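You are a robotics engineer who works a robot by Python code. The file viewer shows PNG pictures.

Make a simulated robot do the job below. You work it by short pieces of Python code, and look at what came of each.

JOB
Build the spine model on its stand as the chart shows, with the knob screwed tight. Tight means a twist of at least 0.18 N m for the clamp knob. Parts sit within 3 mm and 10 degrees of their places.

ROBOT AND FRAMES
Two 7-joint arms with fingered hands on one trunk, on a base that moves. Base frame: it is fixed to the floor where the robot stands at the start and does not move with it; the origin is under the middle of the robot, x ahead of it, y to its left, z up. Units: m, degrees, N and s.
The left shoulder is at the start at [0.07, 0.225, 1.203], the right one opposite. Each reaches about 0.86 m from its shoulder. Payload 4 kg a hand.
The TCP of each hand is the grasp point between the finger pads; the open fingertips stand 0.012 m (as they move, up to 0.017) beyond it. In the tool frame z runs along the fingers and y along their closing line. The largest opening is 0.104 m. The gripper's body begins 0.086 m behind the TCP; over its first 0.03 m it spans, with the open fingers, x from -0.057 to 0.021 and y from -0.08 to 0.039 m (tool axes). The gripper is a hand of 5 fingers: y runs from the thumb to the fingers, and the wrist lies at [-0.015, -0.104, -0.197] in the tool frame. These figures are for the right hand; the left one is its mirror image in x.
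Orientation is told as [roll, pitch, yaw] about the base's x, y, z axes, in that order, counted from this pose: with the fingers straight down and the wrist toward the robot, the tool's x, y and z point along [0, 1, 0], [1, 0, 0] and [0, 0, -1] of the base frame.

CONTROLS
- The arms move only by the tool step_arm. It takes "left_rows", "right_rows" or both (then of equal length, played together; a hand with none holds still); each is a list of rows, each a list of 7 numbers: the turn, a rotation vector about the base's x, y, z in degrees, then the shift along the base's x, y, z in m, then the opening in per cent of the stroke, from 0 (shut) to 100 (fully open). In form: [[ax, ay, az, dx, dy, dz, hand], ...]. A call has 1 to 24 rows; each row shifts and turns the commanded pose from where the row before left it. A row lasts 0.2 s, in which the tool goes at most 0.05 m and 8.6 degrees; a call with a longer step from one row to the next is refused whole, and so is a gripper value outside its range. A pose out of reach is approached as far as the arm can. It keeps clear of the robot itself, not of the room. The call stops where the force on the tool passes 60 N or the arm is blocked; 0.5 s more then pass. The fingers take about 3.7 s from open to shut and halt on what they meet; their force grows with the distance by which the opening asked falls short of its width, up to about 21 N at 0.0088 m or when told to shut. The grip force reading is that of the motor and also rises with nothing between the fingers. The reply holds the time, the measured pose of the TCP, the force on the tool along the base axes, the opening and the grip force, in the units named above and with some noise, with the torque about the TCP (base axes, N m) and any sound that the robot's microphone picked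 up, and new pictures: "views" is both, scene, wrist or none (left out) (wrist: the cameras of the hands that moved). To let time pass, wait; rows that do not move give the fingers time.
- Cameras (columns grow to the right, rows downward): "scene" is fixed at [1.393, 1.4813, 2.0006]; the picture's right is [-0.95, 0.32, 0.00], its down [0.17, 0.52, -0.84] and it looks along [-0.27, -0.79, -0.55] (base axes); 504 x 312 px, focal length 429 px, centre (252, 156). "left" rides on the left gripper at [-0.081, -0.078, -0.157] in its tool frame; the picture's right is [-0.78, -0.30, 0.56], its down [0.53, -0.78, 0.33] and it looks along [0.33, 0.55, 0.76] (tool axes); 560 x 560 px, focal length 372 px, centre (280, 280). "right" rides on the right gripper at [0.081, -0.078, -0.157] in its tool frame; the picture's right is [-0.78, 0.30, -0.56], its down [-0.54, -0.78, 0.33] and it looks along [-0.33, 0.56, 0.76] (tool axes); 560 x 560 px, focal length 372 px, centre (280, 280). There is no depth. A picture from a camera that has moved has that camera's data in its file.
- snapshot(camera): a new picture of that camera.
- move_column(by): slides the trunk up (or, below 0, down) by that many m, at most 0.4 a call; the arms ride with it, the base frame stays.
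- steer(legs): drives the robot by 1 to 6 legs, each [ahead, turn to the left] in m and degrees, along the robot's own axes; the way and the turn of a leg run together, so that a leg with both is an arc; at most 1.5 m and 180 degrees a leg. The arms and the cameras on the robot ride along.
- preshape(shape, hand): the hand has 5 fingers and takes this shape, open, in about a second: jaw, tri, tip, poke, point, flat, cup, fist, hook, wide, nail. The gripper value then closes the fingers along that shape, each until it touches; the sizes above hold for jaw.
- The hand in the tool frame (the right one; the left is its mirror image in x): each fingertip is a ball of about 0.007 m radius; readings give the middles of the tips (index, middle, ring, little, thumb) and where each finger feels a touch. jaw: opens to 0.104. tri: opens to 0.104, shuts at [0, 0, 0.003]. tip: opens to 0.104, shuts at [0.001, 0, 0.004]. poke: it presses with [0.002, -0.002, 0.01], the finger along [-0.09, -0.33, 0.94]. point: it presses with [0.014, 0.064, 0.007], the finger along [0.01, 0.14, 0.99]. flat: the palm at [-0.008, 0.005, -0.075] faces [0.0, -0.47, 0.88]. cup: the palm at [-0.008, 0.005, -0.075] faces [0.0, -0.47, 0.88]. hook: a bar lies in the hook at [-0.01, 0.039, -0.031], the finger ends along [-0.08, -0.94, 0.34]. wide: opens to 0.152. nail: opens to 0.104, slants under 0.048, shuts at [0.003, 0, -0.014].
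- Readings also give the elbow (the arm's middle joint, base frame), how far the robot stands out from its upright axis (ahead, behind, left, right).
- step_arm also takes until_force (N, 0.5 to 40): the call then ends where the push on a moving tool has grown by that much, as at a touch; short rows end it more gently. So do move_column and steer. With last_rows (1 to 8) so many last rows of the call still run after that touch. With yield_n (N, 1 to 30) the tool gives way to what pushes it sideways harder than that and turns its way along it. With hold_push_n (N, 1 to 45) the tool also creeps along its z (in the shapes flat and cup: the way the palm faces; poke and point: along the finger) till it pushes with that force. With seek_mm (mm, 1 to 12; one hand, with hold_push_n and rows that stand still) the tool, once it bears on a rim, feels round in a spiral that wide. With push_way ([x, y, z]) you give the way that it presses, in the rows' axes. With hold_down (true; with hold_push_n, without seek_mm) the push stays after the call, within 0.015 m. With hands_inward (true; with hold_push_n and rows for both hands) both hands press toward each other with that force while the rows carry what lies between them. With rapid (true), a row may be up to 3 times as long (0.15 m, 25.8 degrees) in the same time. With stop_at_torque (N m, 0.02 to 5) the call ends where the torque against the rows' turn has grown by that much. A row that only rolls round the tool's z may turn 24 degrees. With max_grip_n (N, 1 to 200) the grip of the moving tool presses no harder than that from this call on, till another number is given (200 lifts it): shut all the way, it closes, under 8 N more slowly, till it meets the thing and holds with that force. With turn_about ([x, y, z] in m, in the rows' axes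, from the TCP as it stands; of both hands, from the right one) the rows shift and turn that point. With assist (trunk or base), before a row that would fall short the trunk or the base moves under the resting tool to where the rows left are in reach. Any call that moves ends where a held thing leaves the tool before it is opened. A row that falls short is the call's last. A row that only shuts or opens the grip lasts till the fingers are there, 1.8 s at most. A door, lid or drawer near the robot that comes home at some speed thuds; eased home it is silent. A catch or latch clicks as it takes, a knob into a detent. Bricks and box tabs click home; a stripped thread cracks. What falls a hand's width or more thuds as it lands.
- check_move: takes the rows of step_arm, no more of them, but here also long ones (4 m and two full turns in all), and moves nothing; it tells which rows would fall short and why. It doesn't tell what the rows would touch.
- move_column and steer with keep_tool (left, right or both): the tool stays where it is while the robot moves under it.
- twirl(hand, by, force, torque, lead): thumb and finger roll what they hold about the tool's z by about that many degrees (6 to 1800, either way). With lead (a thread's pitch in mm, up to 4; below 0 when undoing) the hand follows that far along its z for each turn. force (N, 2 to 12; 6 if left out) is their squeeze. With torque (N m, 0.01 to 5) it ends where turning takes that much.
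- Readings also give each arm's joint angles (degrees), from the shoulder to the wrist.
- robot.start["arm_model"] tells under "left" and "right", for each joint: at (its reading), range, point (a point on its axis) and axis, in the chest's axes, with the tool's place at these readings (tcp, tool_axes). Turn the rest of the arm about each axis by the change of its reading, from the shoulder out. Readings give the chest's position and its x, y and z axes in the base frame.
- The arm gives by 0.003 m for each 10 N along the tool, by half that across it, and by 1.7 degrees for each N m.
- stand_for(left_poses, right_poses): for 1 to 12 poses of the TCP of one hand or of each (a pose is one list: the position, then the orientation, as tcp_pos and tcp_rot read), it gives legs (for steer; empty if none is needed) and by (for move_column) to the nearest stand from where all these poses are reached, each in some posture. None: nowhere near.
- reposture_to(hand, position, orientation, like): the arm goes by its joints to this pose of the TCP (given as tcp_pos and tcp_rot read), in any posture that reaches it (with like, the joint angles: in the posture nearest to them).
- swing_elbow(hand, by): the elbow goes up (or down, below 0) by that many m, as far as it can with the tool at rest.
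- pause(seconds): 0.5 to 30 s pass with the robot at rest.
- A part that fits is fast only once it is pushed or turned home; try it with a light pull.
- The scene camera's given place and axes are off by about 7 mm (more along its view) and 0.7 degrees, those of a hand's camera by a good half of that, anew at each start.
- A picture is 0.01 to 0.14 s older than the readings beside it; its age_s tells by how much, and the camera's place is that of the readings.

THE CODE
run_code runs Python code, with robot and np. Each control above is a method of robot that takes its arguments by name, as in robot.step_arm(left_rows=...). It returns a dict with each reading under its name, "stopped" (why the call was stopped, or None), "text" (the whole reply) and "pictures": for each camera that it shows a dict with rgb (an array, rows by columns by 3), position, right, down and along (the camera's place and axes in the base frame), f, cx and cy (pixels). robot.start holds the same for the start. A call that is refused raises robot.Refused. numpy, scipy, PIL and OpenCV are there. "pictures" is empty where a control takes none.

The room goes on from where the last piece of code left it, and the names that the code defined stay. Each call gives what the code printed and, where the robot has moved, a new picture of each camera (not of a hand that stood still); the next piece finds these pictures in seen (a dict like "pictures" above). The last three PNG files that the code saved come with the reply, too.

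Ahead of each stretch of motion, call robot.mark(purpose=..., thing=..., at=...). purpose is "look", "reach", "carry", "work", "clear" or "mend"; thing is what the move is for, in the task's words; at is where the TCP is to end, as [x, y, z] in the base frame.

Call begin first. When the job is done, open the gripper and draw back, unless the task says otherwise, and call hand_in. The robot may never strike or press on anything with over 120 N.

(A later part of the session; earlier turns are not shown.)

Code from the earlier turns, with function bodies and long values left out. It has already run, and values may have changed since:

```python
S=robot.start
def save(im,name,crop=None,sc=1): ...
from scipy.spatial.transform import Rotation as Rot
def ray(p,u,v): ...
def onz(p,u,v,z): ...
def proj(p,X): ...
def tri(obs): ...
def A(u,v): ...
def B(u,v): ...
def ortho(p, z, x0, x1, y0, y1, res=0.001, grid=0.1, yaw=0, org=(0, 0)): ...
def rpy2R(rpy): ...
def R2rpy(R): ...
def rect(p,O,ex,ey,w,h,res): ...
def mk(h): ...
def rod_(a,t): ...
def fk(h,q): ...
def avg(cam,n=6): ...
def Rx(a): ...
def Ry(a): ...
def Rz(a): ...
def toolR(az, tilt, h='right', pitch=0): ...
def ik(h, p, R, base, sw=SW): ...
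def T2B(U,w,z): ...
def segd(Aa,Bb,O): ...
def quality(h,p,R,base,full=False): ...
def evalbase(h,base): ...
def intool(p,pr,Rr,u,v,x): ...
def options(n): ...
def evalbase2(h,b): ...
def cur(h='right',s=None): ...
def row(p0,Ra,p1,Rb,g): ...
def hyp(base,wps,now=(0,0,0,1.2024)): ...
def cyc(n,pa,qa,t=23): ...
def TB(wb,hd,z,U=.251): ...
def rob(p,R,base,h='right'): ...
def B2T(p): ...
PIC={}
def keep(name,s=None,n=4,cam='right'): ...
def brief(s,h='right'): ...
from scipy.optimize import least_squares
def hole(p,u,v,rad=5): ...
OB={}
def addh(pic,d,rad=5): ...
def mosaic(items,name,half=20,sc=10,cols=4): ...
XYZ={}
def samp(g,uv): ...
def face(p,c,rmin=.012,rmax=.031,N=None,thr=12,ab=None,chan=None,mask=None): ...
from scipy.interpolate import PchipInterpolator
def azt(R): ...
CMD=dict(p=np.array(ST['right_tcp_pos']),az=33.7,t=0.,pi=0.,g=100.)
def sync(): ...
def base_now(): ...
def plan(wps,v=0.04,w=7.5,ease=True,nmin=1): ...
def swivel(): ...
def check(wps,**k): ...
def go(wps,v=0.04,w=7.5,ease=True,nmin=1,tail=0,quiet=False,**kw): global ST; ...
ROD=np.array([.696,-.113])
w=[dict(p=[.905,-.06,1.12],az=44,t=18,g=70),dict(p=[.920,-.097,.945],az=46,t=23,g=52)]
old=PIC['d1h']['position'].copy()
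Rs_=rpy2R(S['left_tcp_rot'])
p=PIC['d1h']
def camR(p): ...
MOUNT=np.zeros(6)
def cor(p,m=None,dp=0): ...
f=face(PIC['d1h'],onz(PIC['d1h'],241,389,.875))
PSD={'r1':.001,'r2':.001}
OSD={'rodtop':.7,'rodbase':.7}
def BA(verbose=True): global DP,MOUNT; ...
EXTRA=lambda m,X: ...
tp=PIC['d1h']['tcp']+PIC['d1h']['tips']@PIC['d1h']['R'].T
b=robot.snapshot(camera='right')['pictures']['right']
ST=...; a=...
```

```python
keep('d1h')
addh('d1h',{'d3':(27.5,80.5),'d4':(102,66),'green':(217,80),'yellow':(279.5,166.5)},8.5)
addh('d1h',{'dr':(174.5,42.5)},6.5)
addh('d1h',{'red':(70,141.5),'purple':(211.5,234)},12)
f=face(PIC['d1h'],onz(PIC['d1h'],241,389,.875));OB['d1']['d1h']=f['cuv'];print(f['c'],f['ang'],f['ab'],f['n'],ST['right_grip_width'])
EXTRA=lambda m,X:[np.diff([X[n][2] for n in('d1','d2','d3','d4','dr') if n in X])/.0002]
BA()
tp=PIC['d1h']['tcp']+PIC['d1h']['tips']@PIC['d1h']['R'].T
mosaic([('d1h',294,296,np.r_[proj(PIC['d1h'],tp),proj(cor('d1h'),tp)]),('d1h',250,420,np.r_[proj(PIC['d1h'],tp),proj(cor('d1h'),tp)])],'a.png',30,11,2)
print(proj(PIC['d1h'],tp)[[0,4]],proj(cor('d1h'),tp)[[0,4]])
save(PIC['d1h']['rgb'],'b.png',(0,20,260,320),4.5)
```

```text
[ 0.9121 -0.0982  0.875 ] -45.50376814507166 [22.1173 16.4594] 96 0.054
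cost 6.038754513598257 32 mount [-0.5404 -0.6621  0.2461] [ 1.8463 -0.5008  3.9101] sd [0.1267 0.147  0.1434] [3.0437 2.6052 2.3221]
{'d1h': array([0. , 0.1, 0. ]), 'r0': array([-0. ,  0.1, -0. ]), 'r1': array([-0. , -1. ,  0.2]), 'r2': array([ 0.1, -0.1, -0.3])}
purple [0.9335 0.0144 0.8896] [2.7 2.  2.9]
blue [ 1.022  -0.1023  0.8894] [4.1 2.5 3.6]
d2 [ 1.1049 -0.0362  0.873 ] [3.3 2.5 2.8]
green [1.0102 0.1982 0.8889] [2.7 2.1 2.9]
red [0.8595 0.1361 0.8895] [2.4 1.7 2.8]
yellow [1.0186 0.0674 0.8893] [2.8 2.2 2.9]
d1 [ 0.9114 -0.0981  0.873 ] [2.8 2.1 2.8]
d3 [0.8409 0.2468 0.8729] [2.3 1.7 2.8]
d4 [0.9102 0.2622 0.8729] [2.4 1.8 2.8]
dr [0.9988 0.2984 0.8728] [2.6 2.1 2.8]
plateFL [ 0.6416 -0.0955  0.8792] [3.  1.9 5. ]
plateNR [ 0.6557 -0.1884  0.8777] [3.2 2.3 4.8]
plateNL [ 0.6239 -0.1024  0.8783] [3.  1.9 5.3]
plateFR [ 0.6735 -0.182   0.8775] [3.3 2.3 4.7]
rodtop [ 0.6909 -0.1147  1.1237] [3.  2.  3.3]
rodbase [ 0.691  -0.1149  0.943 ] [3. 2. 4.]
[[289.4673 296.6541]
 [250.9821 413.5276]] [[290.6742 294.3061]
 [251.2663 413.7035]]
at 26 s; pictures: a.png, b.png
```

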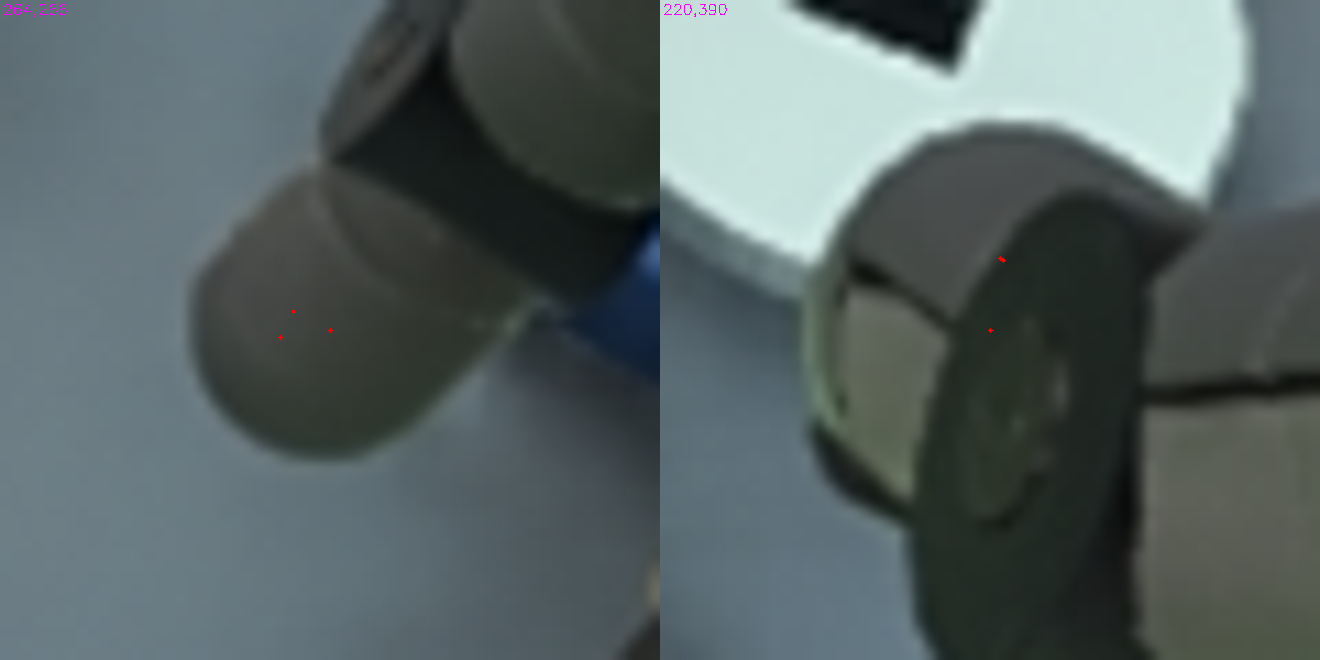

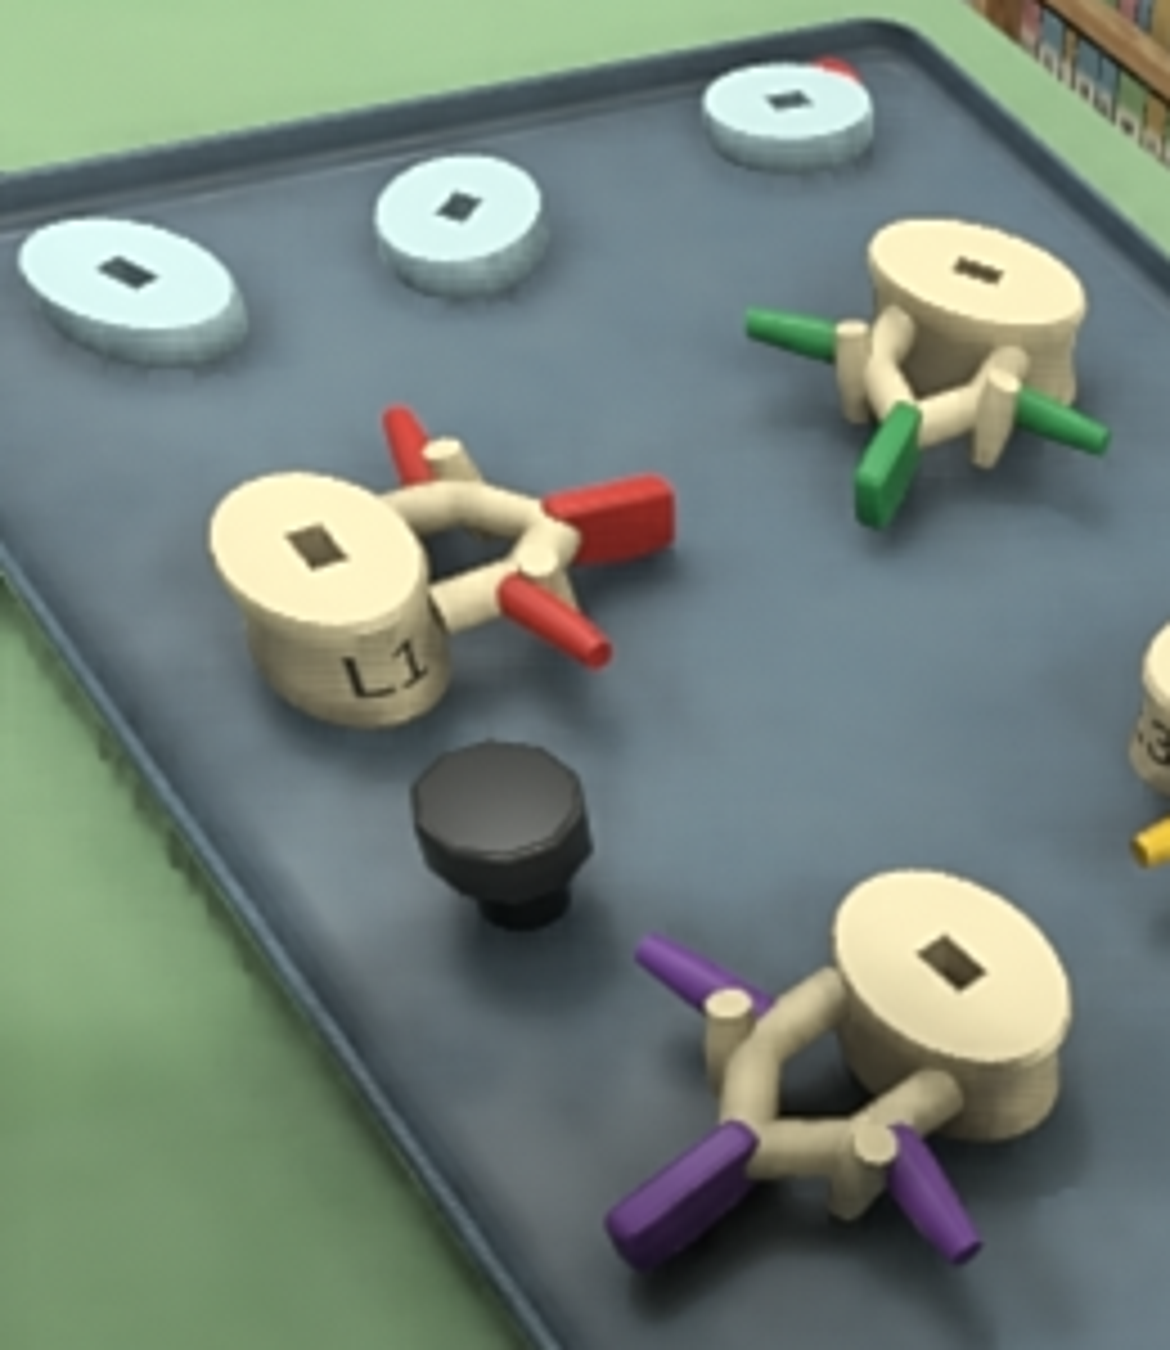

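```python
FING=[('d1h',PIC['d1h']['tcp']+PIC['d1h']['R']@PIC['d1h']['tips'][0],(293.6,295.5))]
EXTRA=lambda m,X:[np.diff([X[n][2] for n in('d1','d2','d3','d4','dr') if n in X])/.0002]+[(proj(cor(k,m),P_)-uv)/1.0 for k,P_,uv in FING]
BA()
def ell(c,ang,a,b,n=48):
    t=np.linspace(0,2*np.pi,n,endpoint=False);return c+np.c_[a*np.cos(t),b*np.sin(t),0*t]@Rz(ang).T/1000
c=cor('d1h');it=[]
for n in ['d3','d4','red','purple','green','yellow','d1','dr']:
    f=face(c,XYZ[n]);print(n,f['c'],round(f['ang'],1),f['ab'],f['n'])
    it.append(('d1h',f['cuv'][0],f['cuv'][1]+8,proj(c,ell(f['c']-[0,0,.008 if n[0]=='d' else .0245],f['ang'],*f['ab']))))
mosaic(it[:6],'a.png',36,6,3)
```

```text
cost 6.311673744138483 34 mount [-0.5463 -0.6802  0.2241] [ 0.3632 -1.1082  4.4079] sd [0.1166 0.1403 0.1145] [0.7612 0.7295 2.0489]
{'d1h': array([0.1, 0.1, 0. ]), 'r0': array([-0. ,  0.1,  0. ]), 'r1': array([-0.1, -1. ,  0.1]), 'r2': array([ 0. , -0.4, -0.3])}
purple [0.9324 0.0156 0.8895] [0.9 0.9 1.8]
blue [ 1.0209 -0.1009  0.889 ] [3.  1.1 2.8]
d2 [ 1.1033 -0.0349  0.8728] [1.3 1.3 1.6]
green [1.0089 0.199  0.8888] [0.9 1.2 1.7]
red [0.8585 0.137  0.8894] [0.8 0.9 1.6]
yellow [1.0173 0.0685 0.8891] [1.  1.2 1.8]
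d1 [ 0.9103 -0.0968  0.8729] [1.  0.8 1.6]
d3 [0.8399 0.2475 0.8728] [0.8 1.  1.6]
d4 [0.909  0.2629 0.8727] [0.8 1.1 1.6]
dr [0.9974 0.2991 0.8727] [0.9 1.3 1.6]
plateFL [ 0.6409 -0.0943  0.8798] [2.1 0.8 4.4]
plateNR [ 0.6551 -0.1868  0.8781] [2.2 0.9 4.2]
plateNL [ 0.6232 -0.1011  0.879 ] [2.1 0.8 4.7]
plateFR [ 0.6728 -0.1805  0.8779] [2.2 0.8 4. ]
rodtop [ 0.6905 -0.1133  1.1231] [2.  0.8 2.1]
rodbase [ 0.6905 -0.1136  0.9427] [2.  0.8 3.3]
d3 [0.8398 0.2476 0.8728] -50.2 [21.6659 16.2784] 116
d4 [0.909  0.2629 0.8727] 52.4 [21.7094 16.2536] 116
red [0.8584 0.137  0.8894] -75.9 [20.8401 15.9517] 111
purple [0.9322 0.0156 0.8895] -67.7 [22.0428 16.5043] 117
green [1.009  0.1989 0.8888] -39.7 [24.5761 17.54  ] 96
yellow [1.0172 0.0685 0.8891] 1.3 [23.2977 17.0079] 110
d1 [ 0.9102 -0.0968  0.8729] -45.6 [21.9109 16.2839] 96
dr [0.9974 0.299  0.8727] 12.7 [21.9076 16.3899] 95
at 26 s; pictures: a.png
```

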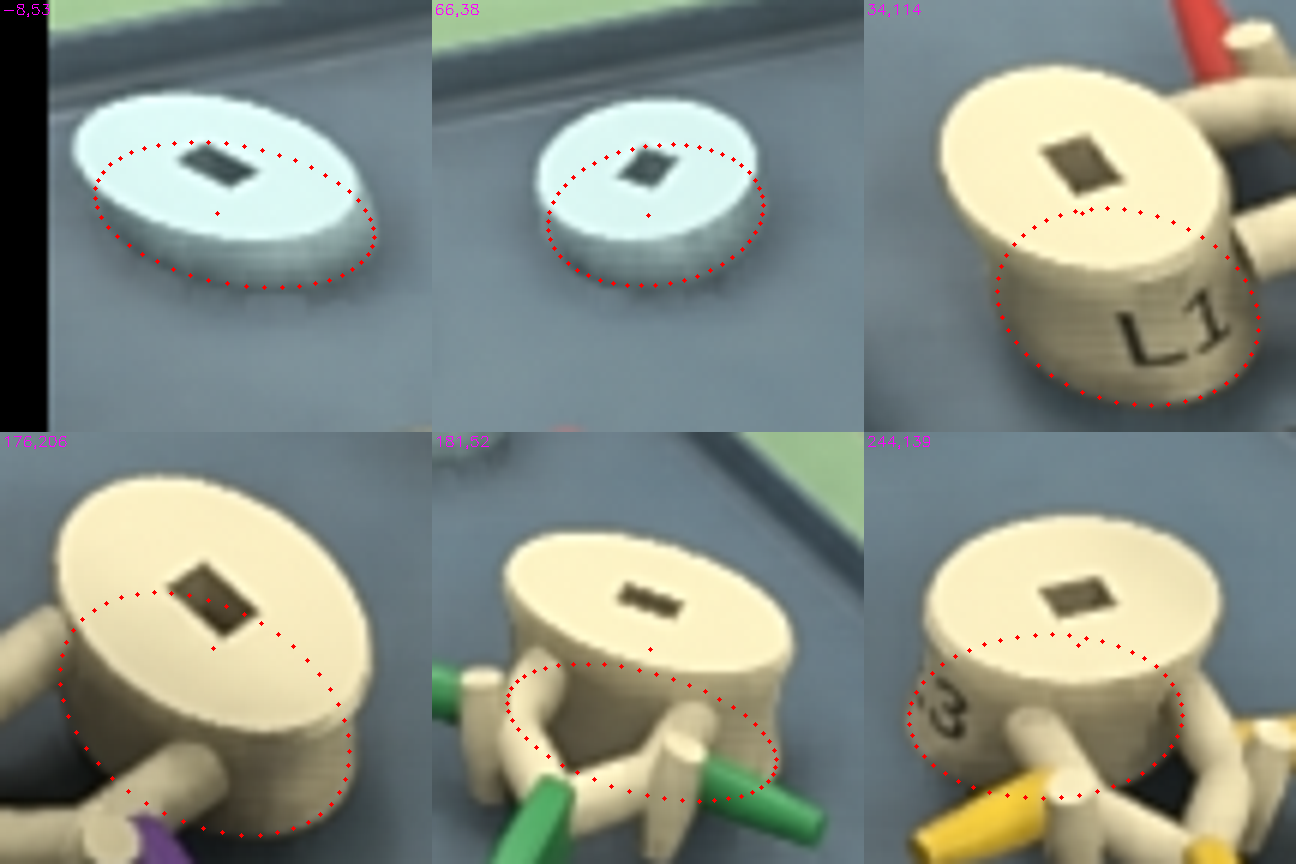

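```python
save(ortho(cor('d1h'),0.873,-.08,.12,-.1,.1,0.0002,0.01,yaw=44.4,org=XYZ['d1'][:2]),'a.png')
```

```text
at 26 s; pictures: a.png
```

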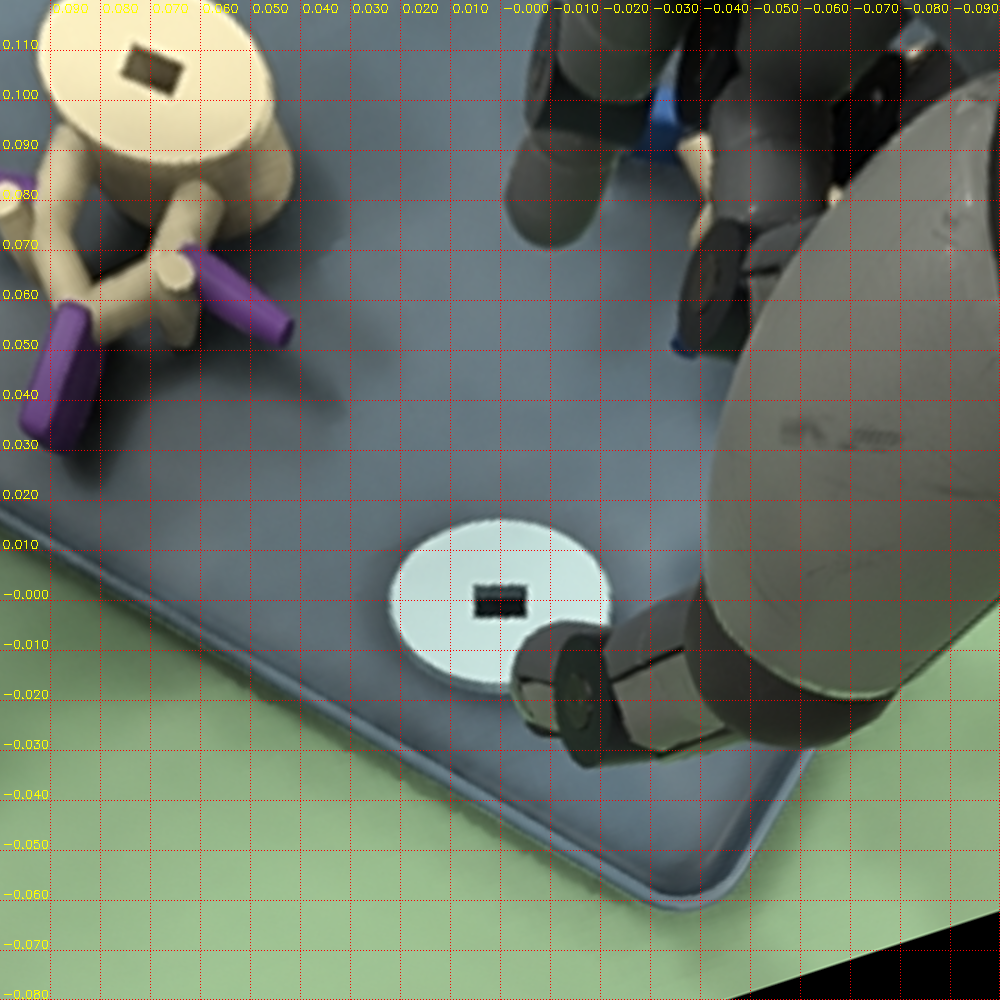

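```python
RCT=Rot.from_matrix([PIC[k]['R'].T@camR(PIC[k]) for k in PIC]).mean().as_matrix();C0=np.array([.081,-.0789,-.1578])
def toolof(p):
    if isinstance(p,str): p=PIC[p]
    R=camR(p)@RCT.T;return p['position']-R@C0,R
def csync(name):
    p,R=toolof(name);a,t,pi=azt(R);a+=360*round((CMD['az']-a)/360)
    print('csync',((p-CMD['p'])*1000).round(1),np.round([a-CMD['az'],t-CMD['t'],pi-CMD['pi']],2),'cam-read',((p-ST['right_tcp_pos'])*1000).round(1));CMD.update(p=p,az=a,t=t,pi=pi)
G=np.array([0,-.001,.0035])
def tcp_for(c,az,t,pi=0,g=G): return np.array(c)-toolR(az,t,'right',pi)@g
csync('d1h')
c=XYZ['d1']
go([dict(p=tcp_for([c[0],c[1],.888],44.4,23),az=44.4,t=23,pi=0,g=39)],v=.012,tail=3)
keep('d1l');csync('d1l')
f=face(cor('d1l'),c);print(f['c'],f['ang'],f['ab'],f['n'])
p,R=toolof('d1l');print(p+np.array(ST['right_fingertips'])[[0,4]]@R.T)
```

```text
csync [ 2.2 -2.5 -0.7] [-0.17  0.06  0.08] cam-read [ 0.1 -0.5 -0.1]
stopped: None | time_s 27.9 | tcp_pos [0.9126, -0.0966, 0.8916] | tcp_rot [23.0, -0.1, 44.6] | force [-0.2, 0.1, -0.7] | torque [0.0, 0.01, 0.02] | grip_width 0.0412 | gripper_force 0.1 | joint angles [29.4, 61.0, -59.3, 58.1, 135.3, -36.3, -51.3] | elbow [0.6637, -0.3283, 1.2442] | chest position [0.2464, 0.0006, 1.3926] | robot x, y, heading [0.2473, 0.0027, 33.5]
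  tips [0.0008, 0.027, 0.0038] [-0.0001, -0.0284, 0.0023] {'right_mean force': [-0.04, 0.16, 0.09], "right joints allow a turn about the tool's z of": [10.0, -30.0]}
  err mm [0.6 0.4 0.4] swivel 100
csync [-0.6  3.1 -0.6] [ 0.12 -0.02 -0.15] cam-read [-1.2  2.7 -1. ]
[ 0.9104 -0.0944  0.8729] -45.0005814405455 [21.8688 16.2942] 116
[[ 0.9291 -0.0734  0.8875]
 [ 0.8906 -0.1132  0.8884]]
at 28 s; pictures: scene, right
```

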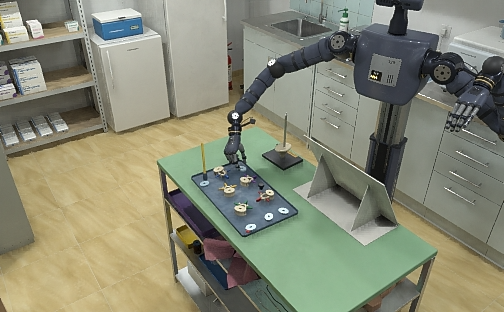

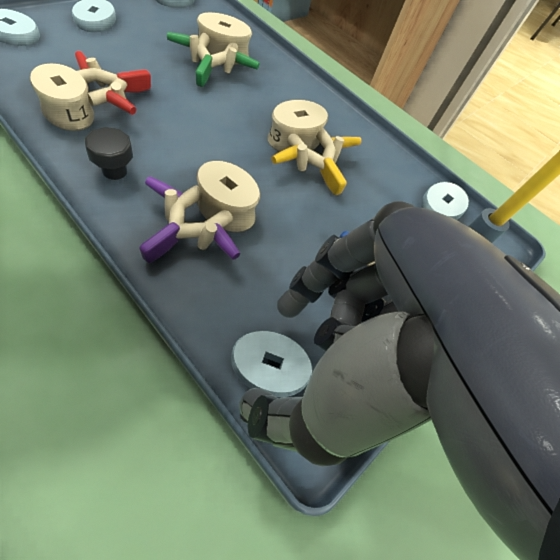

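```python
sync();CMD.update(az=44.4,t=23,pi=0)
go([dict(dp=[.0008,-.0008,-.008]),dict(dp=[0,0,-.013])],v=.0015,ease=False,until_force=2.5)
print(ST['text'][:300])
keep('d1t')
```

```text
stopped: stopped in row 13 (right hand): the force on the tool changed by as much as was asked; the commanded pose now lies on the row's line, as far along as the tool got | time_s 31.1 | tcp_pos [0.9123, -0.0961, 0.8767] | tcp_rot [23.0, -0.1, 44.6] | force [-0.9, 0.4, 0.8] | torque [-0.04, 0.02, 0.0] | grip_width 0.0411 | gripper_force 0.0 | joint angles [28.9, 58.4, -58.1, 54.1, 135.5, -37.3, -53.7] | elbow [0.6623, -0.3165, 1.2349] | chest position [0.2462, 0.0006, 1.3926] | robot x, y, heading [0.2473, 0.0027, 33.5]
  tips [0.0008, 0.027, 0.0038] [0.0009, -0.0277, 0.0029] {'right_touch': [None, None, None, None, [-0.0055, -0.0311, 0.0111]], "right joints allow a turn about the tool's z of": [10.0, -30.0], 'stopped in row 13 (right hand)': "the force on the tool changed by as much as was asked; the commanded pose now lies on the row's line, as far along as the tool got"}
  err mm [-1.1  1.3  6.1] swivel 100
time_s: 31.1
left_tcp_pos: [0.3302, 0.4914, 1.3091]
left_tcp_rot: [0.8, -11.9, 23.6]
left_force: [-0.3, 0.0, -0.6]
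left_torque: [0.02, 0.01, 0.0]
left_grip_width: 0.1037
left_gripper_force: 0.1
left_shape: jaw
left_fingertips: [[-0.0053, 0.0583, 0.0033], [0.0111, 0.0591, 0.0041], [0.0271, 0.0596, -0
at 31 s; pictures: scene, right
```

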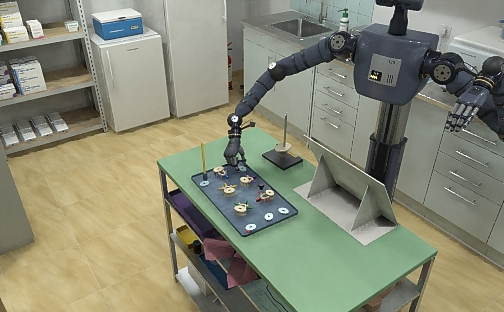

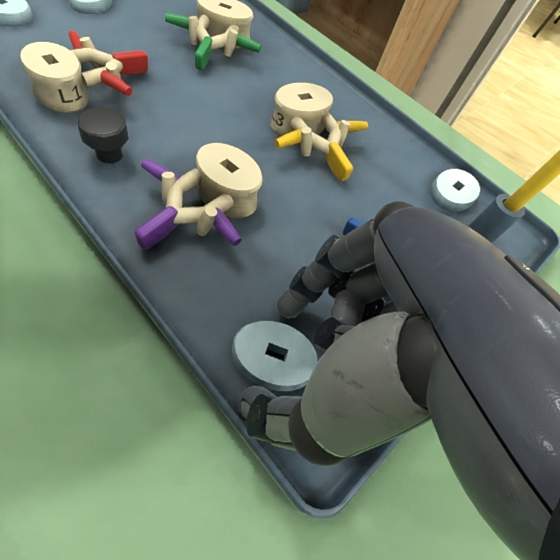

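```python
CMD.update(az=44.4,t=23,pi=0)
go([dict(g=0)],tail=2,max_grip_n=7)
keep('d1g');save(PIC['d1g']['rgb'],'a.png',(200,260,380,440),6)
```

```text
stopped: None | time_s 32.5 | tcp_pos [0.9123, -0.0961, 0.877] | tcp_rot [23.0, -0.1, 44.6] | force [-0.1, 0.4, 1.0] | torque [-0.02, 0.03, -0.01] | grip_width 0.0283 | gripper_force 3.3 | joint angles [28.9, 58.4, -58.1, 54.2, 135.5, -37.3, -53.7] | elbow [0.6623, -0.3165, 1.2349] | chest position [0.2462, 0.0008, 1.3926] | robot x, y, heading [0.2473, 0.0027, 33.5]
  tips [0.0002, 0.0226, 0.0042] [0.0005, -0.0222, 0.003] {'right_mean force': [-0.02, -0.4, 1.52], 'right_touch': [[-0.0018, 0.0177, 0.0047], None, None, None, [-0.0019, -0.0183, 0.0051]], "right joints allow a turn about the tool's z of": [10.0, -30.0]}
  err mm [0.  0.  0.3] swivel 100
at 33 s; pictures: scene, right, a.png
```

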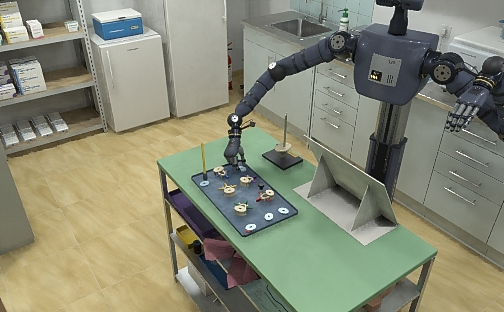

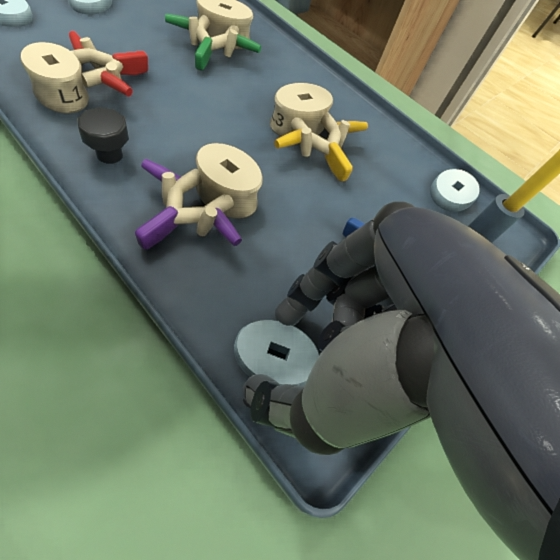

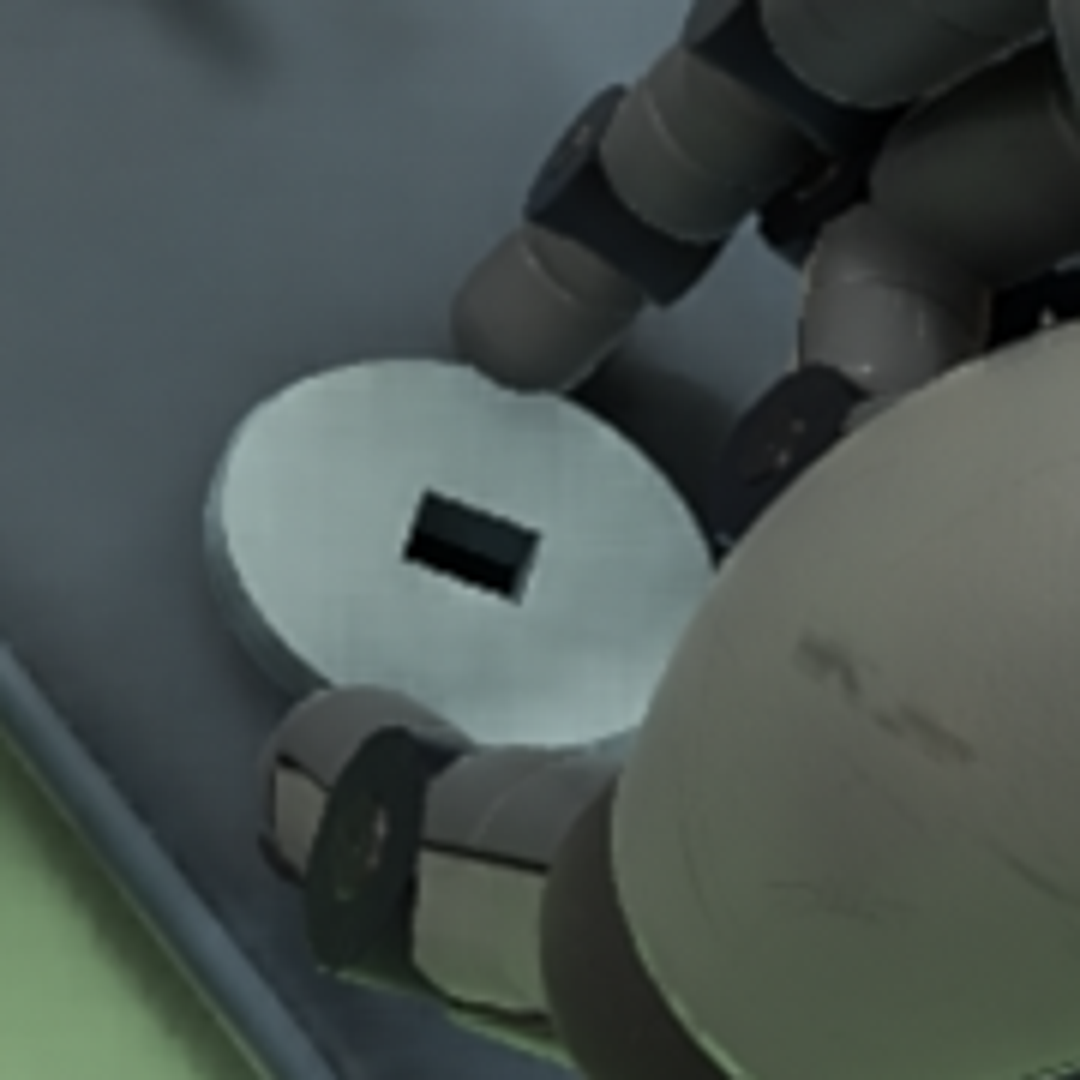

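```python
robot.mark(purpose="carry",thing="first disc",at=[0.691,-0.113,0.956])
go([dict(dp=[0,0,.04])],v=.008)
keep('d1u');save(PIC['d1u']['rgb'],'a.png',(200,260,380,440),6)
```

```text
stopped: stopped in row 5 (right hand): the held thing left the tool; the commanded pose is now the measured one | time_s 33.7 | tcp_pos [0.9119, -0.0974, 0.9057] | tcp_rot [22.9, -0.1, 44.5] | force [0.3, -0.1, 0.3] | torque [0.01, 0.03, 0.01] | grip_width 0.0176 | gripper_force 0.0 | joint angles [29.4, 63.2, -58.7, 61.1, 133.7, -36.1, -48.6] | elbow [0.6643, -0.3378, 1.2561] | chest position [0.2462, 0.0006, 1.3926] | robot x, y, heading [0.2473, 0.0027, 33.5]
  tips [0.0012, 0.0157, 0.0038] [0.0002, -0.0147, 0.0033] {"right joints allow a turn about the tool's z of": [10.0, -30.0], 'stopped in row 5 (right hand)': 'the held thing left the tool; the commanded pose is now the measured one'}
  err mm [ -0.4  -1.3 -11. ] swivel 102
at 34 s; pictures: scene, right, a.png
```

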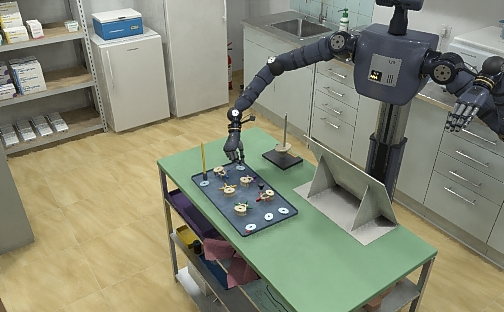

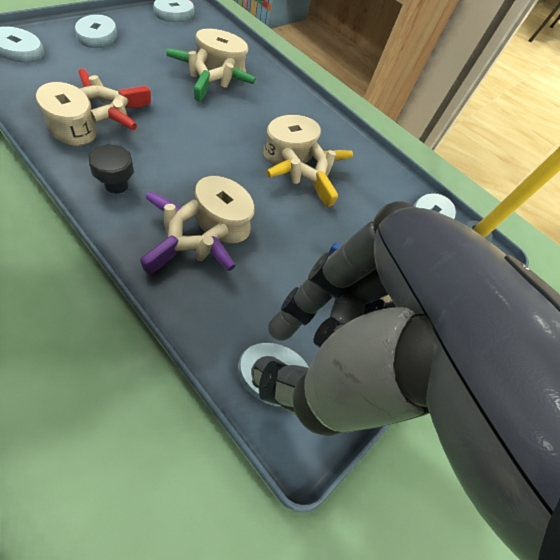

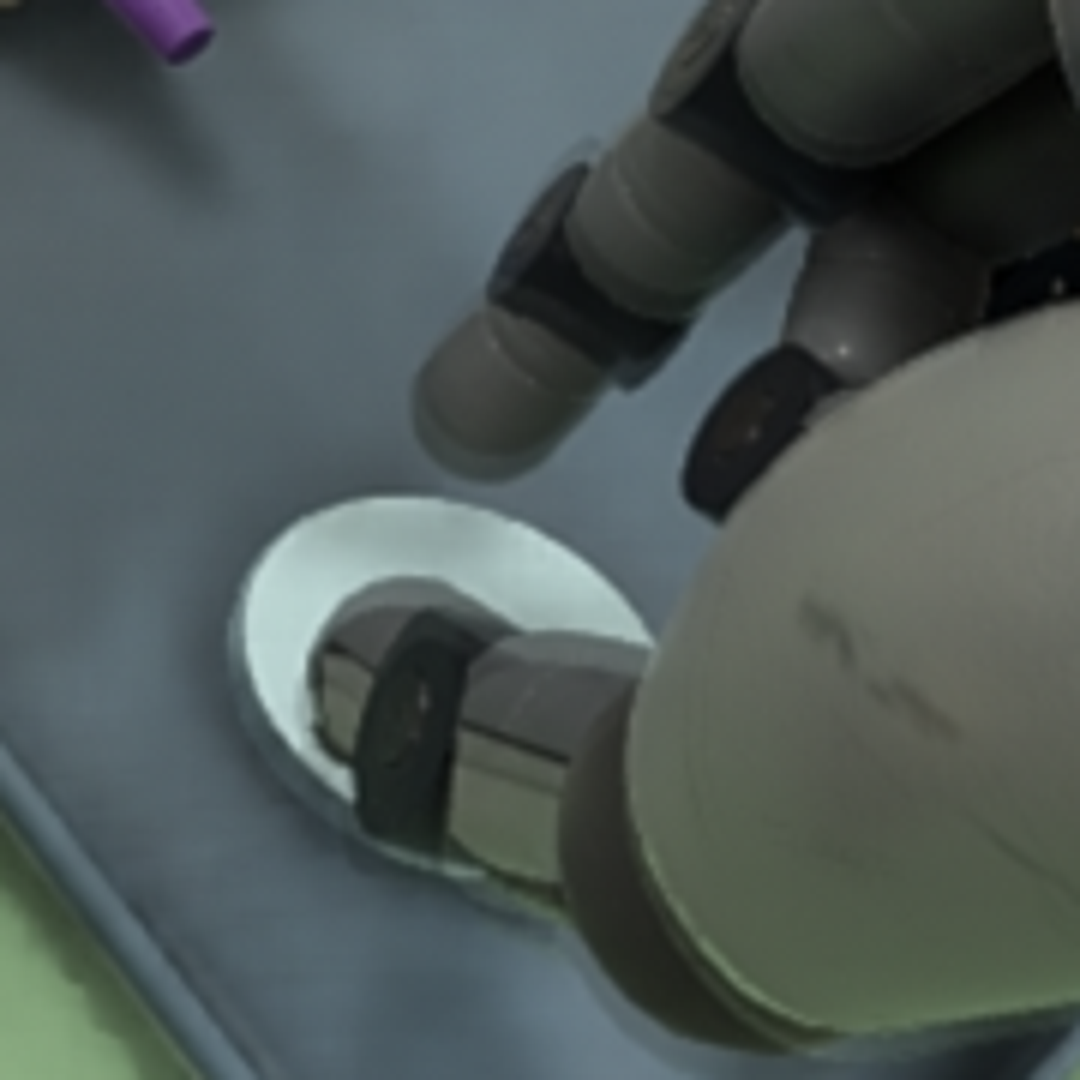

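```python
def repose(name,wt=.7):
    p=PIC[name]
    if 'raw' not in p: p['raw']={k:p[k] for k in('position','right','down','along')}
    pc,Rc=toolof(p['raw']);R=Rot.from_matrix([Rc,p['R']]).mean([.6,.4]).as_matrix();t=wt*p['tcp']+(1-wt)*pc
    p['position']=t+R@C0;p['right'],p['down'],p['along']=(R@RCT).T
    return ((pc-p['tcp'])*1000).round(1),Rot.from_matrix(Rc@p['R'].T).as_rotvec(degrees=True).round(2)
for k in PIC: print(k,repose(k))
LIVE=['d1','d2','d3','d4','dr','blue','green','yellow','purple','red']
def auto(k,names=None,nmin=70):
    c=cor(k)
    for n in names or LIVE:
        uv=proj(c,XYZ[n])
        if not(15<uv[0]<545 and 15<uv[1]<545) or (XYZ[n]-c['position'])@c['along']<.05: continue
        try: f=face(c,XYZ[n])
        except Exception as e: continue
        if f['n']>=nmin and np.linalg.norm(f['c']-XYZ[n])<.007 and 19<f['ab'][0]<28 and 15<f['ab'][1]<20:
            OB[n][k]=f['cuv'];print(k,n,f['c'],round(f['ang'],1),f['ab'].round(2),f['n'])
for k in('d1l','d1t'): auto(k)
PSD={k:.0008 for k in PIC};PSD.update(r1=.0015,r2=.0015)
def tipw(k,i=0): t,R=toolof(k);return t+R@PIC[k]['tips'][i]
FING=[('d1h',tipw('d1h'),(293.6,295.5)),('d1g',tipw('d1g'),(287.5,313))]
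BA()
def totool(k,X): t,R=toolof(k);return (np.array(X)-DP.get(k,0)-t)@R
print('disc top in tool',totool('d1t',XYZ['d1']),'below tcp',toolof('d1t')[0]+DP['d1t']-XYZ['d1'])
c=cor('d1t',None,DP['d1t'])
save(ortho(c,XYZ['d1'][2],-.05,.03,-.04,.04,0.00008,0.01,yaw=44.4,org=XYZ['d1'][:2])*1.0,'a.png');print(Rz(-44.4)@(c['position']-XYZ['d1']))
save(np.clip(PIC['d1t']['rgb']*1.6,0,255),'b.png',(420,150,560,290),7)
```

```text
r0 (array([ 1.3, -0.8, -0.5]), array([ 0.02,  0.11, -0.03]))
r1 (array([-1.1,  0.2, -0.2]), array([ 0.04, -0.11,  0.07]))
r2 (array([ 1.5, -0.3, -0.2]), array([0.09, 0.01, 0.06]))
d1h (array([ 0.1, -0.5, -0.1]), array([-0.15, -0.05, -0.07]))
d1l (array([-1.2,  2.7, -1. ]), array([ 0.02, -0.05, -0.08]))
d1t (array([-0. ,  0.7,  0.8]), array([-0.02, -0.05, -0.06]))
d1g (array([-0. ,  0.7,  0.7]), array([-0.02, -0.05, -0.07]))
d1u (array([0.4, 0.6, 1. ]), array([0.04, 0.04, 0.04]))
d1l d1 [ 0.9115 -0.0962  0.8729] -45.0 [21.98 16.35] 113
d1l d2 [ 1.1063 -0.0334  0.8728] 16.5 [22.11 16.5 ] 111
d1l green [1.0105 0.2022 0.8888] -40.1 [24.7  17.67] 92
d1l yellow [1.0191 0.0706 0.8891] 0.7 [23.51 17.04] 118
d1l purple [0.9335 0.0171 0.8895] -67.7 [22.19 16.57] 116
d1l red [0.8589 0.1392 0.8894] -75.2 [20.92 16.04] 110
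d1t d1 [ 0.9108 -0.0963  0.8729] -45.2 [21.9  16.43] 109
d1t d2 [ 1.1062 -0.0334  0.8728] 16.5 [22.18 16.55] 120
d1t yellow [1.0187 0.071  0.8891] 0.7 [23.64 17.06] 115
d1t purple [0.9328 0.0173 0.8895] -67.8 [22.21 16.62] 116
d1t red [0.8581 0.1397 0.8894] -75.6 [21.   16.07] 113
cost 8.146776420369562 58 mount [-0.4248 -0.7093  0.2497] [ 0.9183 -0.6498  5.7717] sd [0.1119 0.1443 0.1433] [0.644  0.6861 2.4322]
{'d1h': array([ 0.1, -0.1,  0.6]), 'd1l': array([-0.6,  0. , -0.2]), 'd1t': array([ 0.3,  0.3, -0.5]), 'r0': array([ 0.2,  0.1, -0. ]), 'r1': array([-1. , -0.3,  0.6]), 'r2': array([ 0.6, -0.8, -0.2])}
purple [0.933  0.0159 0.89  ] [0.9 0.9 2.1]
blue [ 1.0213 -0.1004  0.8899] [3.  1.1 3.1]
d2 [ 1.1033 -0.0344  0.8742] [1.2 1.3 2. ]
green [1.0091 0.199  0.8899] [0.9 1.3 2. ]
red [0.8591 0.1371 0.89  ] [0.8 0.9 2. ]
yellow [1.0176 0.0687 0.89  ] [1.  1.2 2.1]
d1 [ 0.911  -0.0964  0.8742] [1.1 0.8 2. ]
d3 [0.8405 0.2472 0.8741] [0.8 1.1 2. ]
d4 [0.9095 0.2627 0.8741] [0.9 1.2 2. ]
dr [0.9976 0.2989 0.8741] [1.  1.4 2. ]
plateFL [ 0.643  -0.0939  0.8768] [2.2 0.8 4.7]
plateNR [ 0.6569 -0.1869  0.8759] [2.3 0.9 4.4]
plateNL [ 0.6253 -0.1008  0.8757] [2.2 0.8 5.1]
plateFR [ 0.6747 -0.1805  0.8758] [2.4 0.8 4.3]
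rodtop [ 0.6922 -0.1133  1.1221] [2.1 0.8 2.3]
rodbase [ 0.6922 -0.1135  0.9413] [2.1 0.8 3.5]
disc top in tool [-0.0004 -0.0017  0.0023] below tcp [0.0016 0.0008 0.0022]
[-0.0736  0.0116  0.1747]
at 34 s; pictures: a.png, b.png
```

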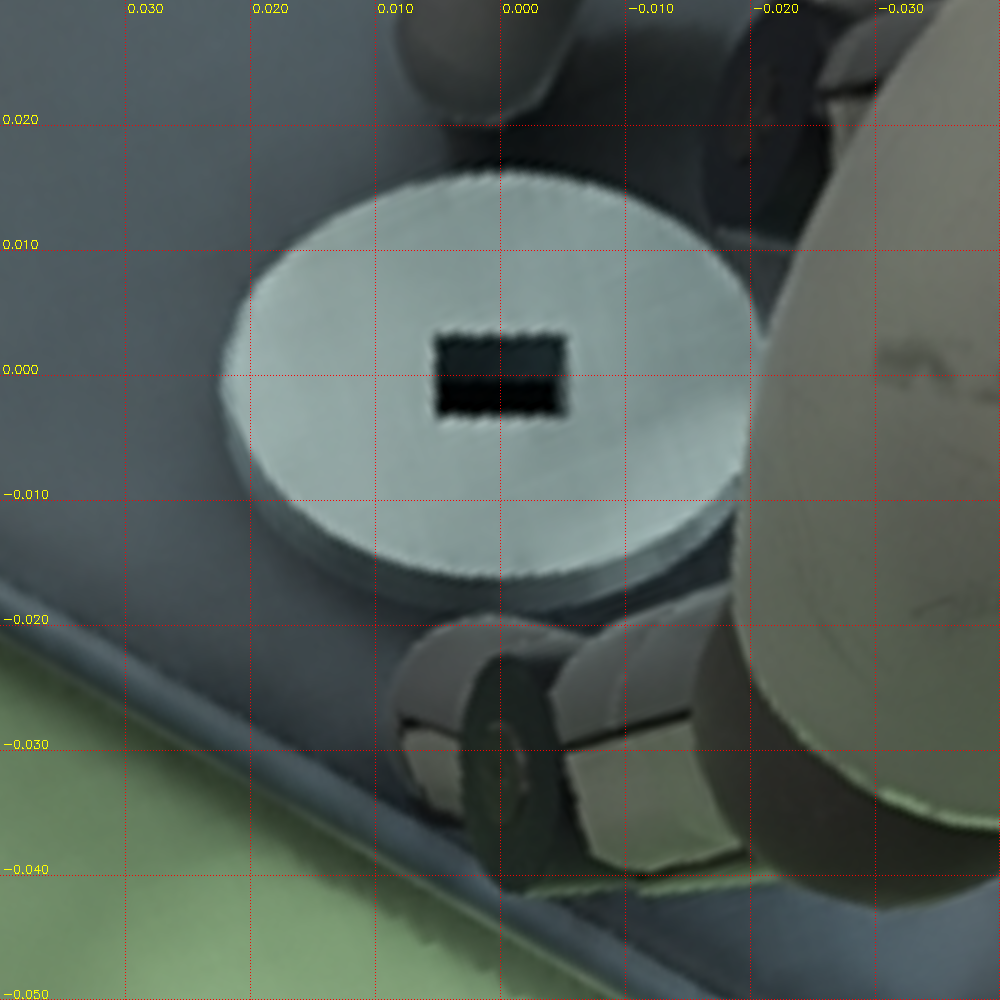

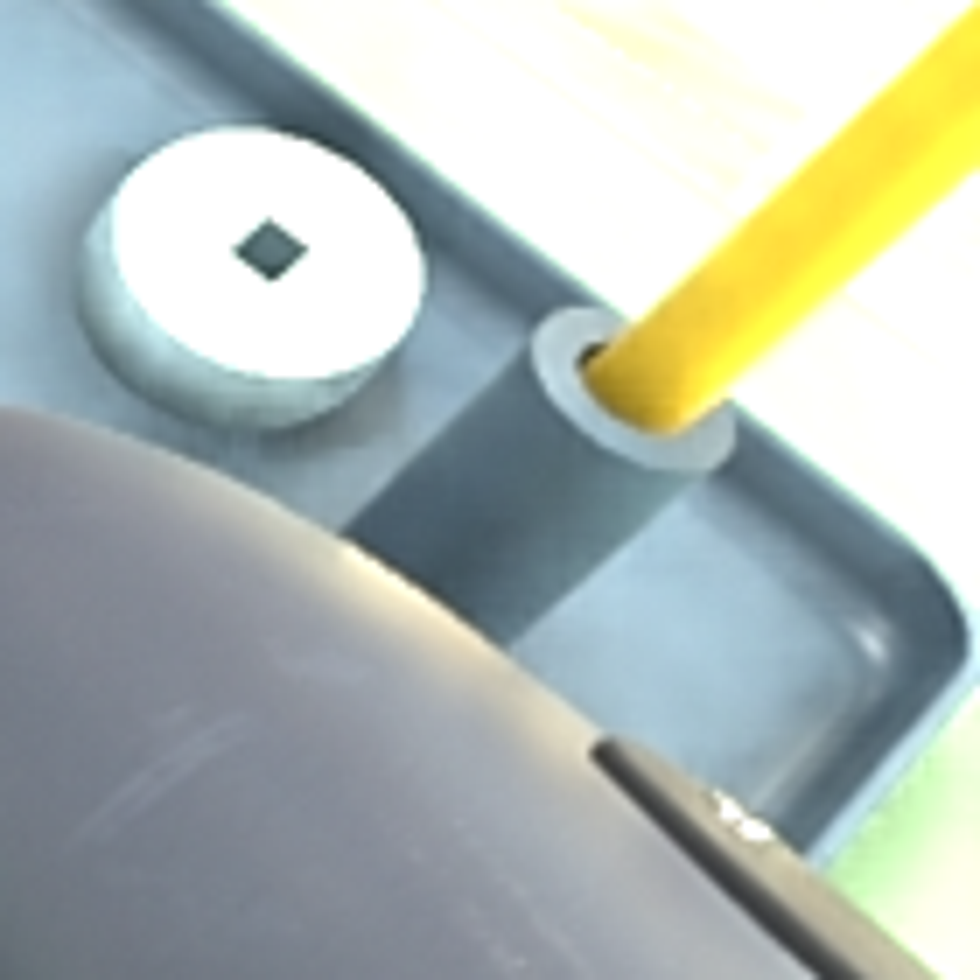

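```python
robot.mark(purpose="mend",thing="first disc",at=[0.912,-0.096,0.875])
c=XYZ['d1']+[.001,.001,0]
go([dict(p=tcp_for([c[0],c[1],.888],44.6,20),az=44.6,t=20,pi=0,g=42)],v=.005,tail=5)
keep('d1l2');repose('d1l2')
f=face(cor('d1l2'),c);print(f['c'],f['ang'],f['ab'],f['n'])
print(tipw('d1l2',0),tipw('d1l2',4),totool('d1l2',f['c']))
```

```text
stopped: None | time_s 36.0 | tcp_pos [0.9125, -0.0969, 0.8915] | tcp_rot [20.3, 0.1, 44.5] | force [0.3, 0.6, -0.2] | torque [0.01, -0.02, 0.0] | grip_width 0.0424 | gripper_force 0.0 | joint angles [29.3, 61.9, -59.6, 60.7, 131.2, -33.3, -48.3] | elbow [0.6618, -0.3345, 1.2494] | chest position [0.2463, 0.0007, 1.3926] | robot x, y, heading [0.2473, 0.0027, 33.5]
  tips [-0.0005, 0.0291, 0.0045] [0.0002, -0.03, 0.0033] {'right_mean force': [0.11, 0.4, -0.13], "right joints allow a turn about the tool's z of": [10.0, -30.0]}
  err mm [-1.  -1.3  0.2] swivel 101
[ 0.9153 -0.1019  0.8742] -49.5496047124392 [21.6068 16.2343] 97
[ 0.9328 -0.0755  0.8872] [ 0.8905 -0.1168  0.8886] [-0.0111 -0.0019  0.0145]
at 36 s; pictures: scene, right
```

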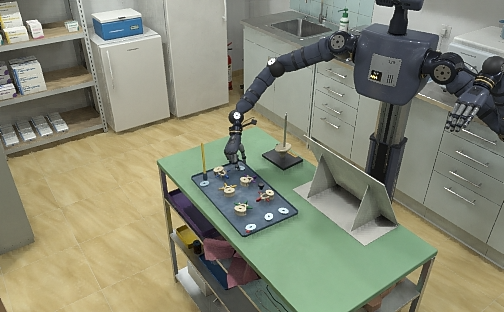

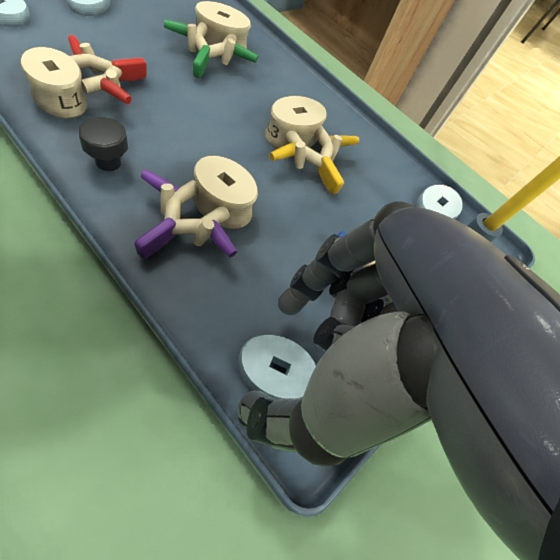

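```python
def to_rel(k,X,az,t,pi=0,g=G):
    # command position that puts tool point g at X, where X was measured in picture k (taken at the present pose)
    return tcp_for(X,az,t,pi,g)+CMD['p']-toolof(k)[0]
c=f['c'];G=np.array([0,-.0005,.0037])
pt=to_rel('d1l2',[c[0]+.0007,c[1]+.0007,.882],40.4,20,1)
go([dict(p=pt,az=40.4,t=20,pi=1),dict(dp=[0,0,-.014])],v=.0015,w=1.5,ease=False,until_force=5,quiet=True)
brief(ST);CMD.update(az=40.4,t=20,pi=1)
go([dict(g=42)],tail=2,hold_push_n=4,push_way=[0,0,-1])
keep('d1t2');repose('d1t2')
```

```text
stopped: stopped in row 16 (right hand): the force on the tool changed by as much as was asked; the commanded pose now lies on the row's line, as far along as the tool got | time_s 39.7 | tcp_pos [0.9183, -0.1015, 0.8773] | tcp_rot [20.0, 0.6, 40.6] | force [0.2, 0.6, 2.0] | torque [0.05, 0.01, -0.02] | grip_width 0.0427 | gripper_force 0.1 | joint angles [28.5, 60.3, -59.3, 58.5, 130.6, -30.7, -46.2] | elbow [0.6637, -0.3274, 1.2411] | chest position [0.246, 0.0008, 1.3926] | robot x, y, heading [0.2473, 0.0027, 33.5]
  tips [-0.0005, 0.0291, 0.0045] [0.0002, -0.03, 0.0033] {'right_touch': [[-0.0059, 0.0308, 0.0108], None, None, None, None], "right joints allow a turn about the tool's z of": [10.0, -30.0], 'stopped in row 16 (right hand)': "the force on the tool changed by as much as was asked; the commanded pose now lies on the row's line, as far along as the tool got"}
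stopped: None | time_s 40.6 | tcp_pos [0.9189, -0.1023, 0.8767] | tcp_rot [20.0, 0.6, 40.4] | force [0.2, -1.0, 4.6] | torque [0.05, -0.09, -0.01] | grip_width 0.043 | gripper_force 0.1 | joint angles [28.4, 60.3, -59.2, 58.5, 130.6, -30.7, -46.2] | elbow [0.6637, -0.3274, 1.2411] | chest position [0.246, 0.0007, 1.3926] | robot x, y, heading [0.2473, 0.0027, 33.5]
  tips [-0.0005, 0.0291, 0.0045] [0.0002, -0.03, 0.0033] {'right_mean force': [0.34, -0.02, 3.19], 'right_touch': [[-0.0048, 0.0295, 0.0114], None, None, None, None], "right joints allow a turn about the tool's z of": [10.0, -30.0]}
  err mm [ 0.6 -0.8 -0.6] swivel 102
at 41 s; pictures: scene, right
```

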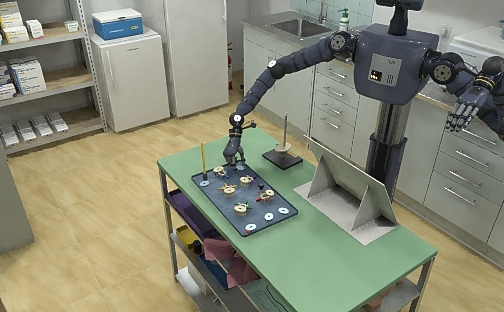

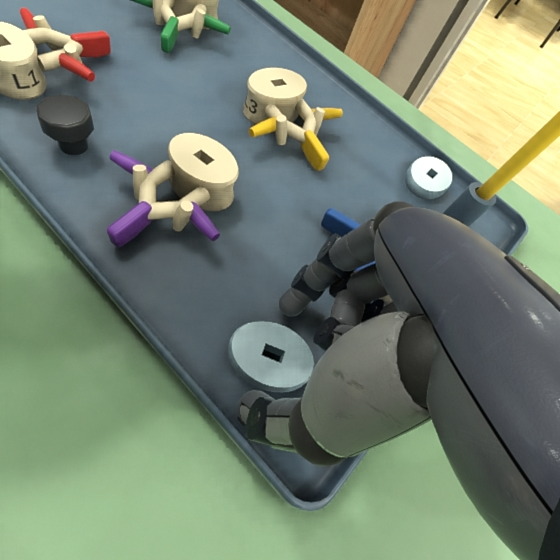

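```python
sync();CMD.update(az=40.4,t=20,pi=.6)
go([dict(g=0,pi=0)],tail=5,hold_push_n=4,push_way=[0,0,-1],max_grip_n=5)
keep('d1g2');repose('d1g2')
f=face(cor('d1g2'),c);print(f['c'],f['ang'],f['ab'],f['n'],totool('d1g2',f['c']))
save(np.clip(PIC['d1g2']['rgb']*1.5,0,255),'a.png',(200,260,380,440),6)
```

```text
stopped: None | time_s 42.3 | tcp_pos [0.9184, -0.1007, 0.8768] | tcp_rot [19.8, 0.2, 40.3] | force [0.9, 0.5, 3.5] | torque [0.05, -0.06, -0.01] | grip_width 0.0273 | gripper_force 5.1 | joint angles [28.0, 60.3, -58.8, 58.7, 130.9, -30.3, -46.6] | elbow [0.6612, -0.3287, 1.2423] | chest position [0.2455, 0.0011, 1.3937] | robot x, y, heading [0.2473, 0.0027, 33.5]
  tips [0.0001, 0.0209, 0.0045] [-0.0004, -0.0231, 0.0033] {'right_mean force': [0.95, 0.54, 4.39], 'right_touch': [[-0.0024, 0.0198, 0.007], None, None, None, [-0.001, -0.0164, 0.0041]], "right joints allow a turn about the tool's z of": [10.0, -30.0]}
  err mm [-0.5  1.6  0.1] swivel 102
[ 0.9168 -0.1002  0.8742] -50.00624783991381 [21.5895 16.1896] 89 [ 0.0002 -0.0012  0.003 ]
at 42 s; pictures: scene, right, a.png
```

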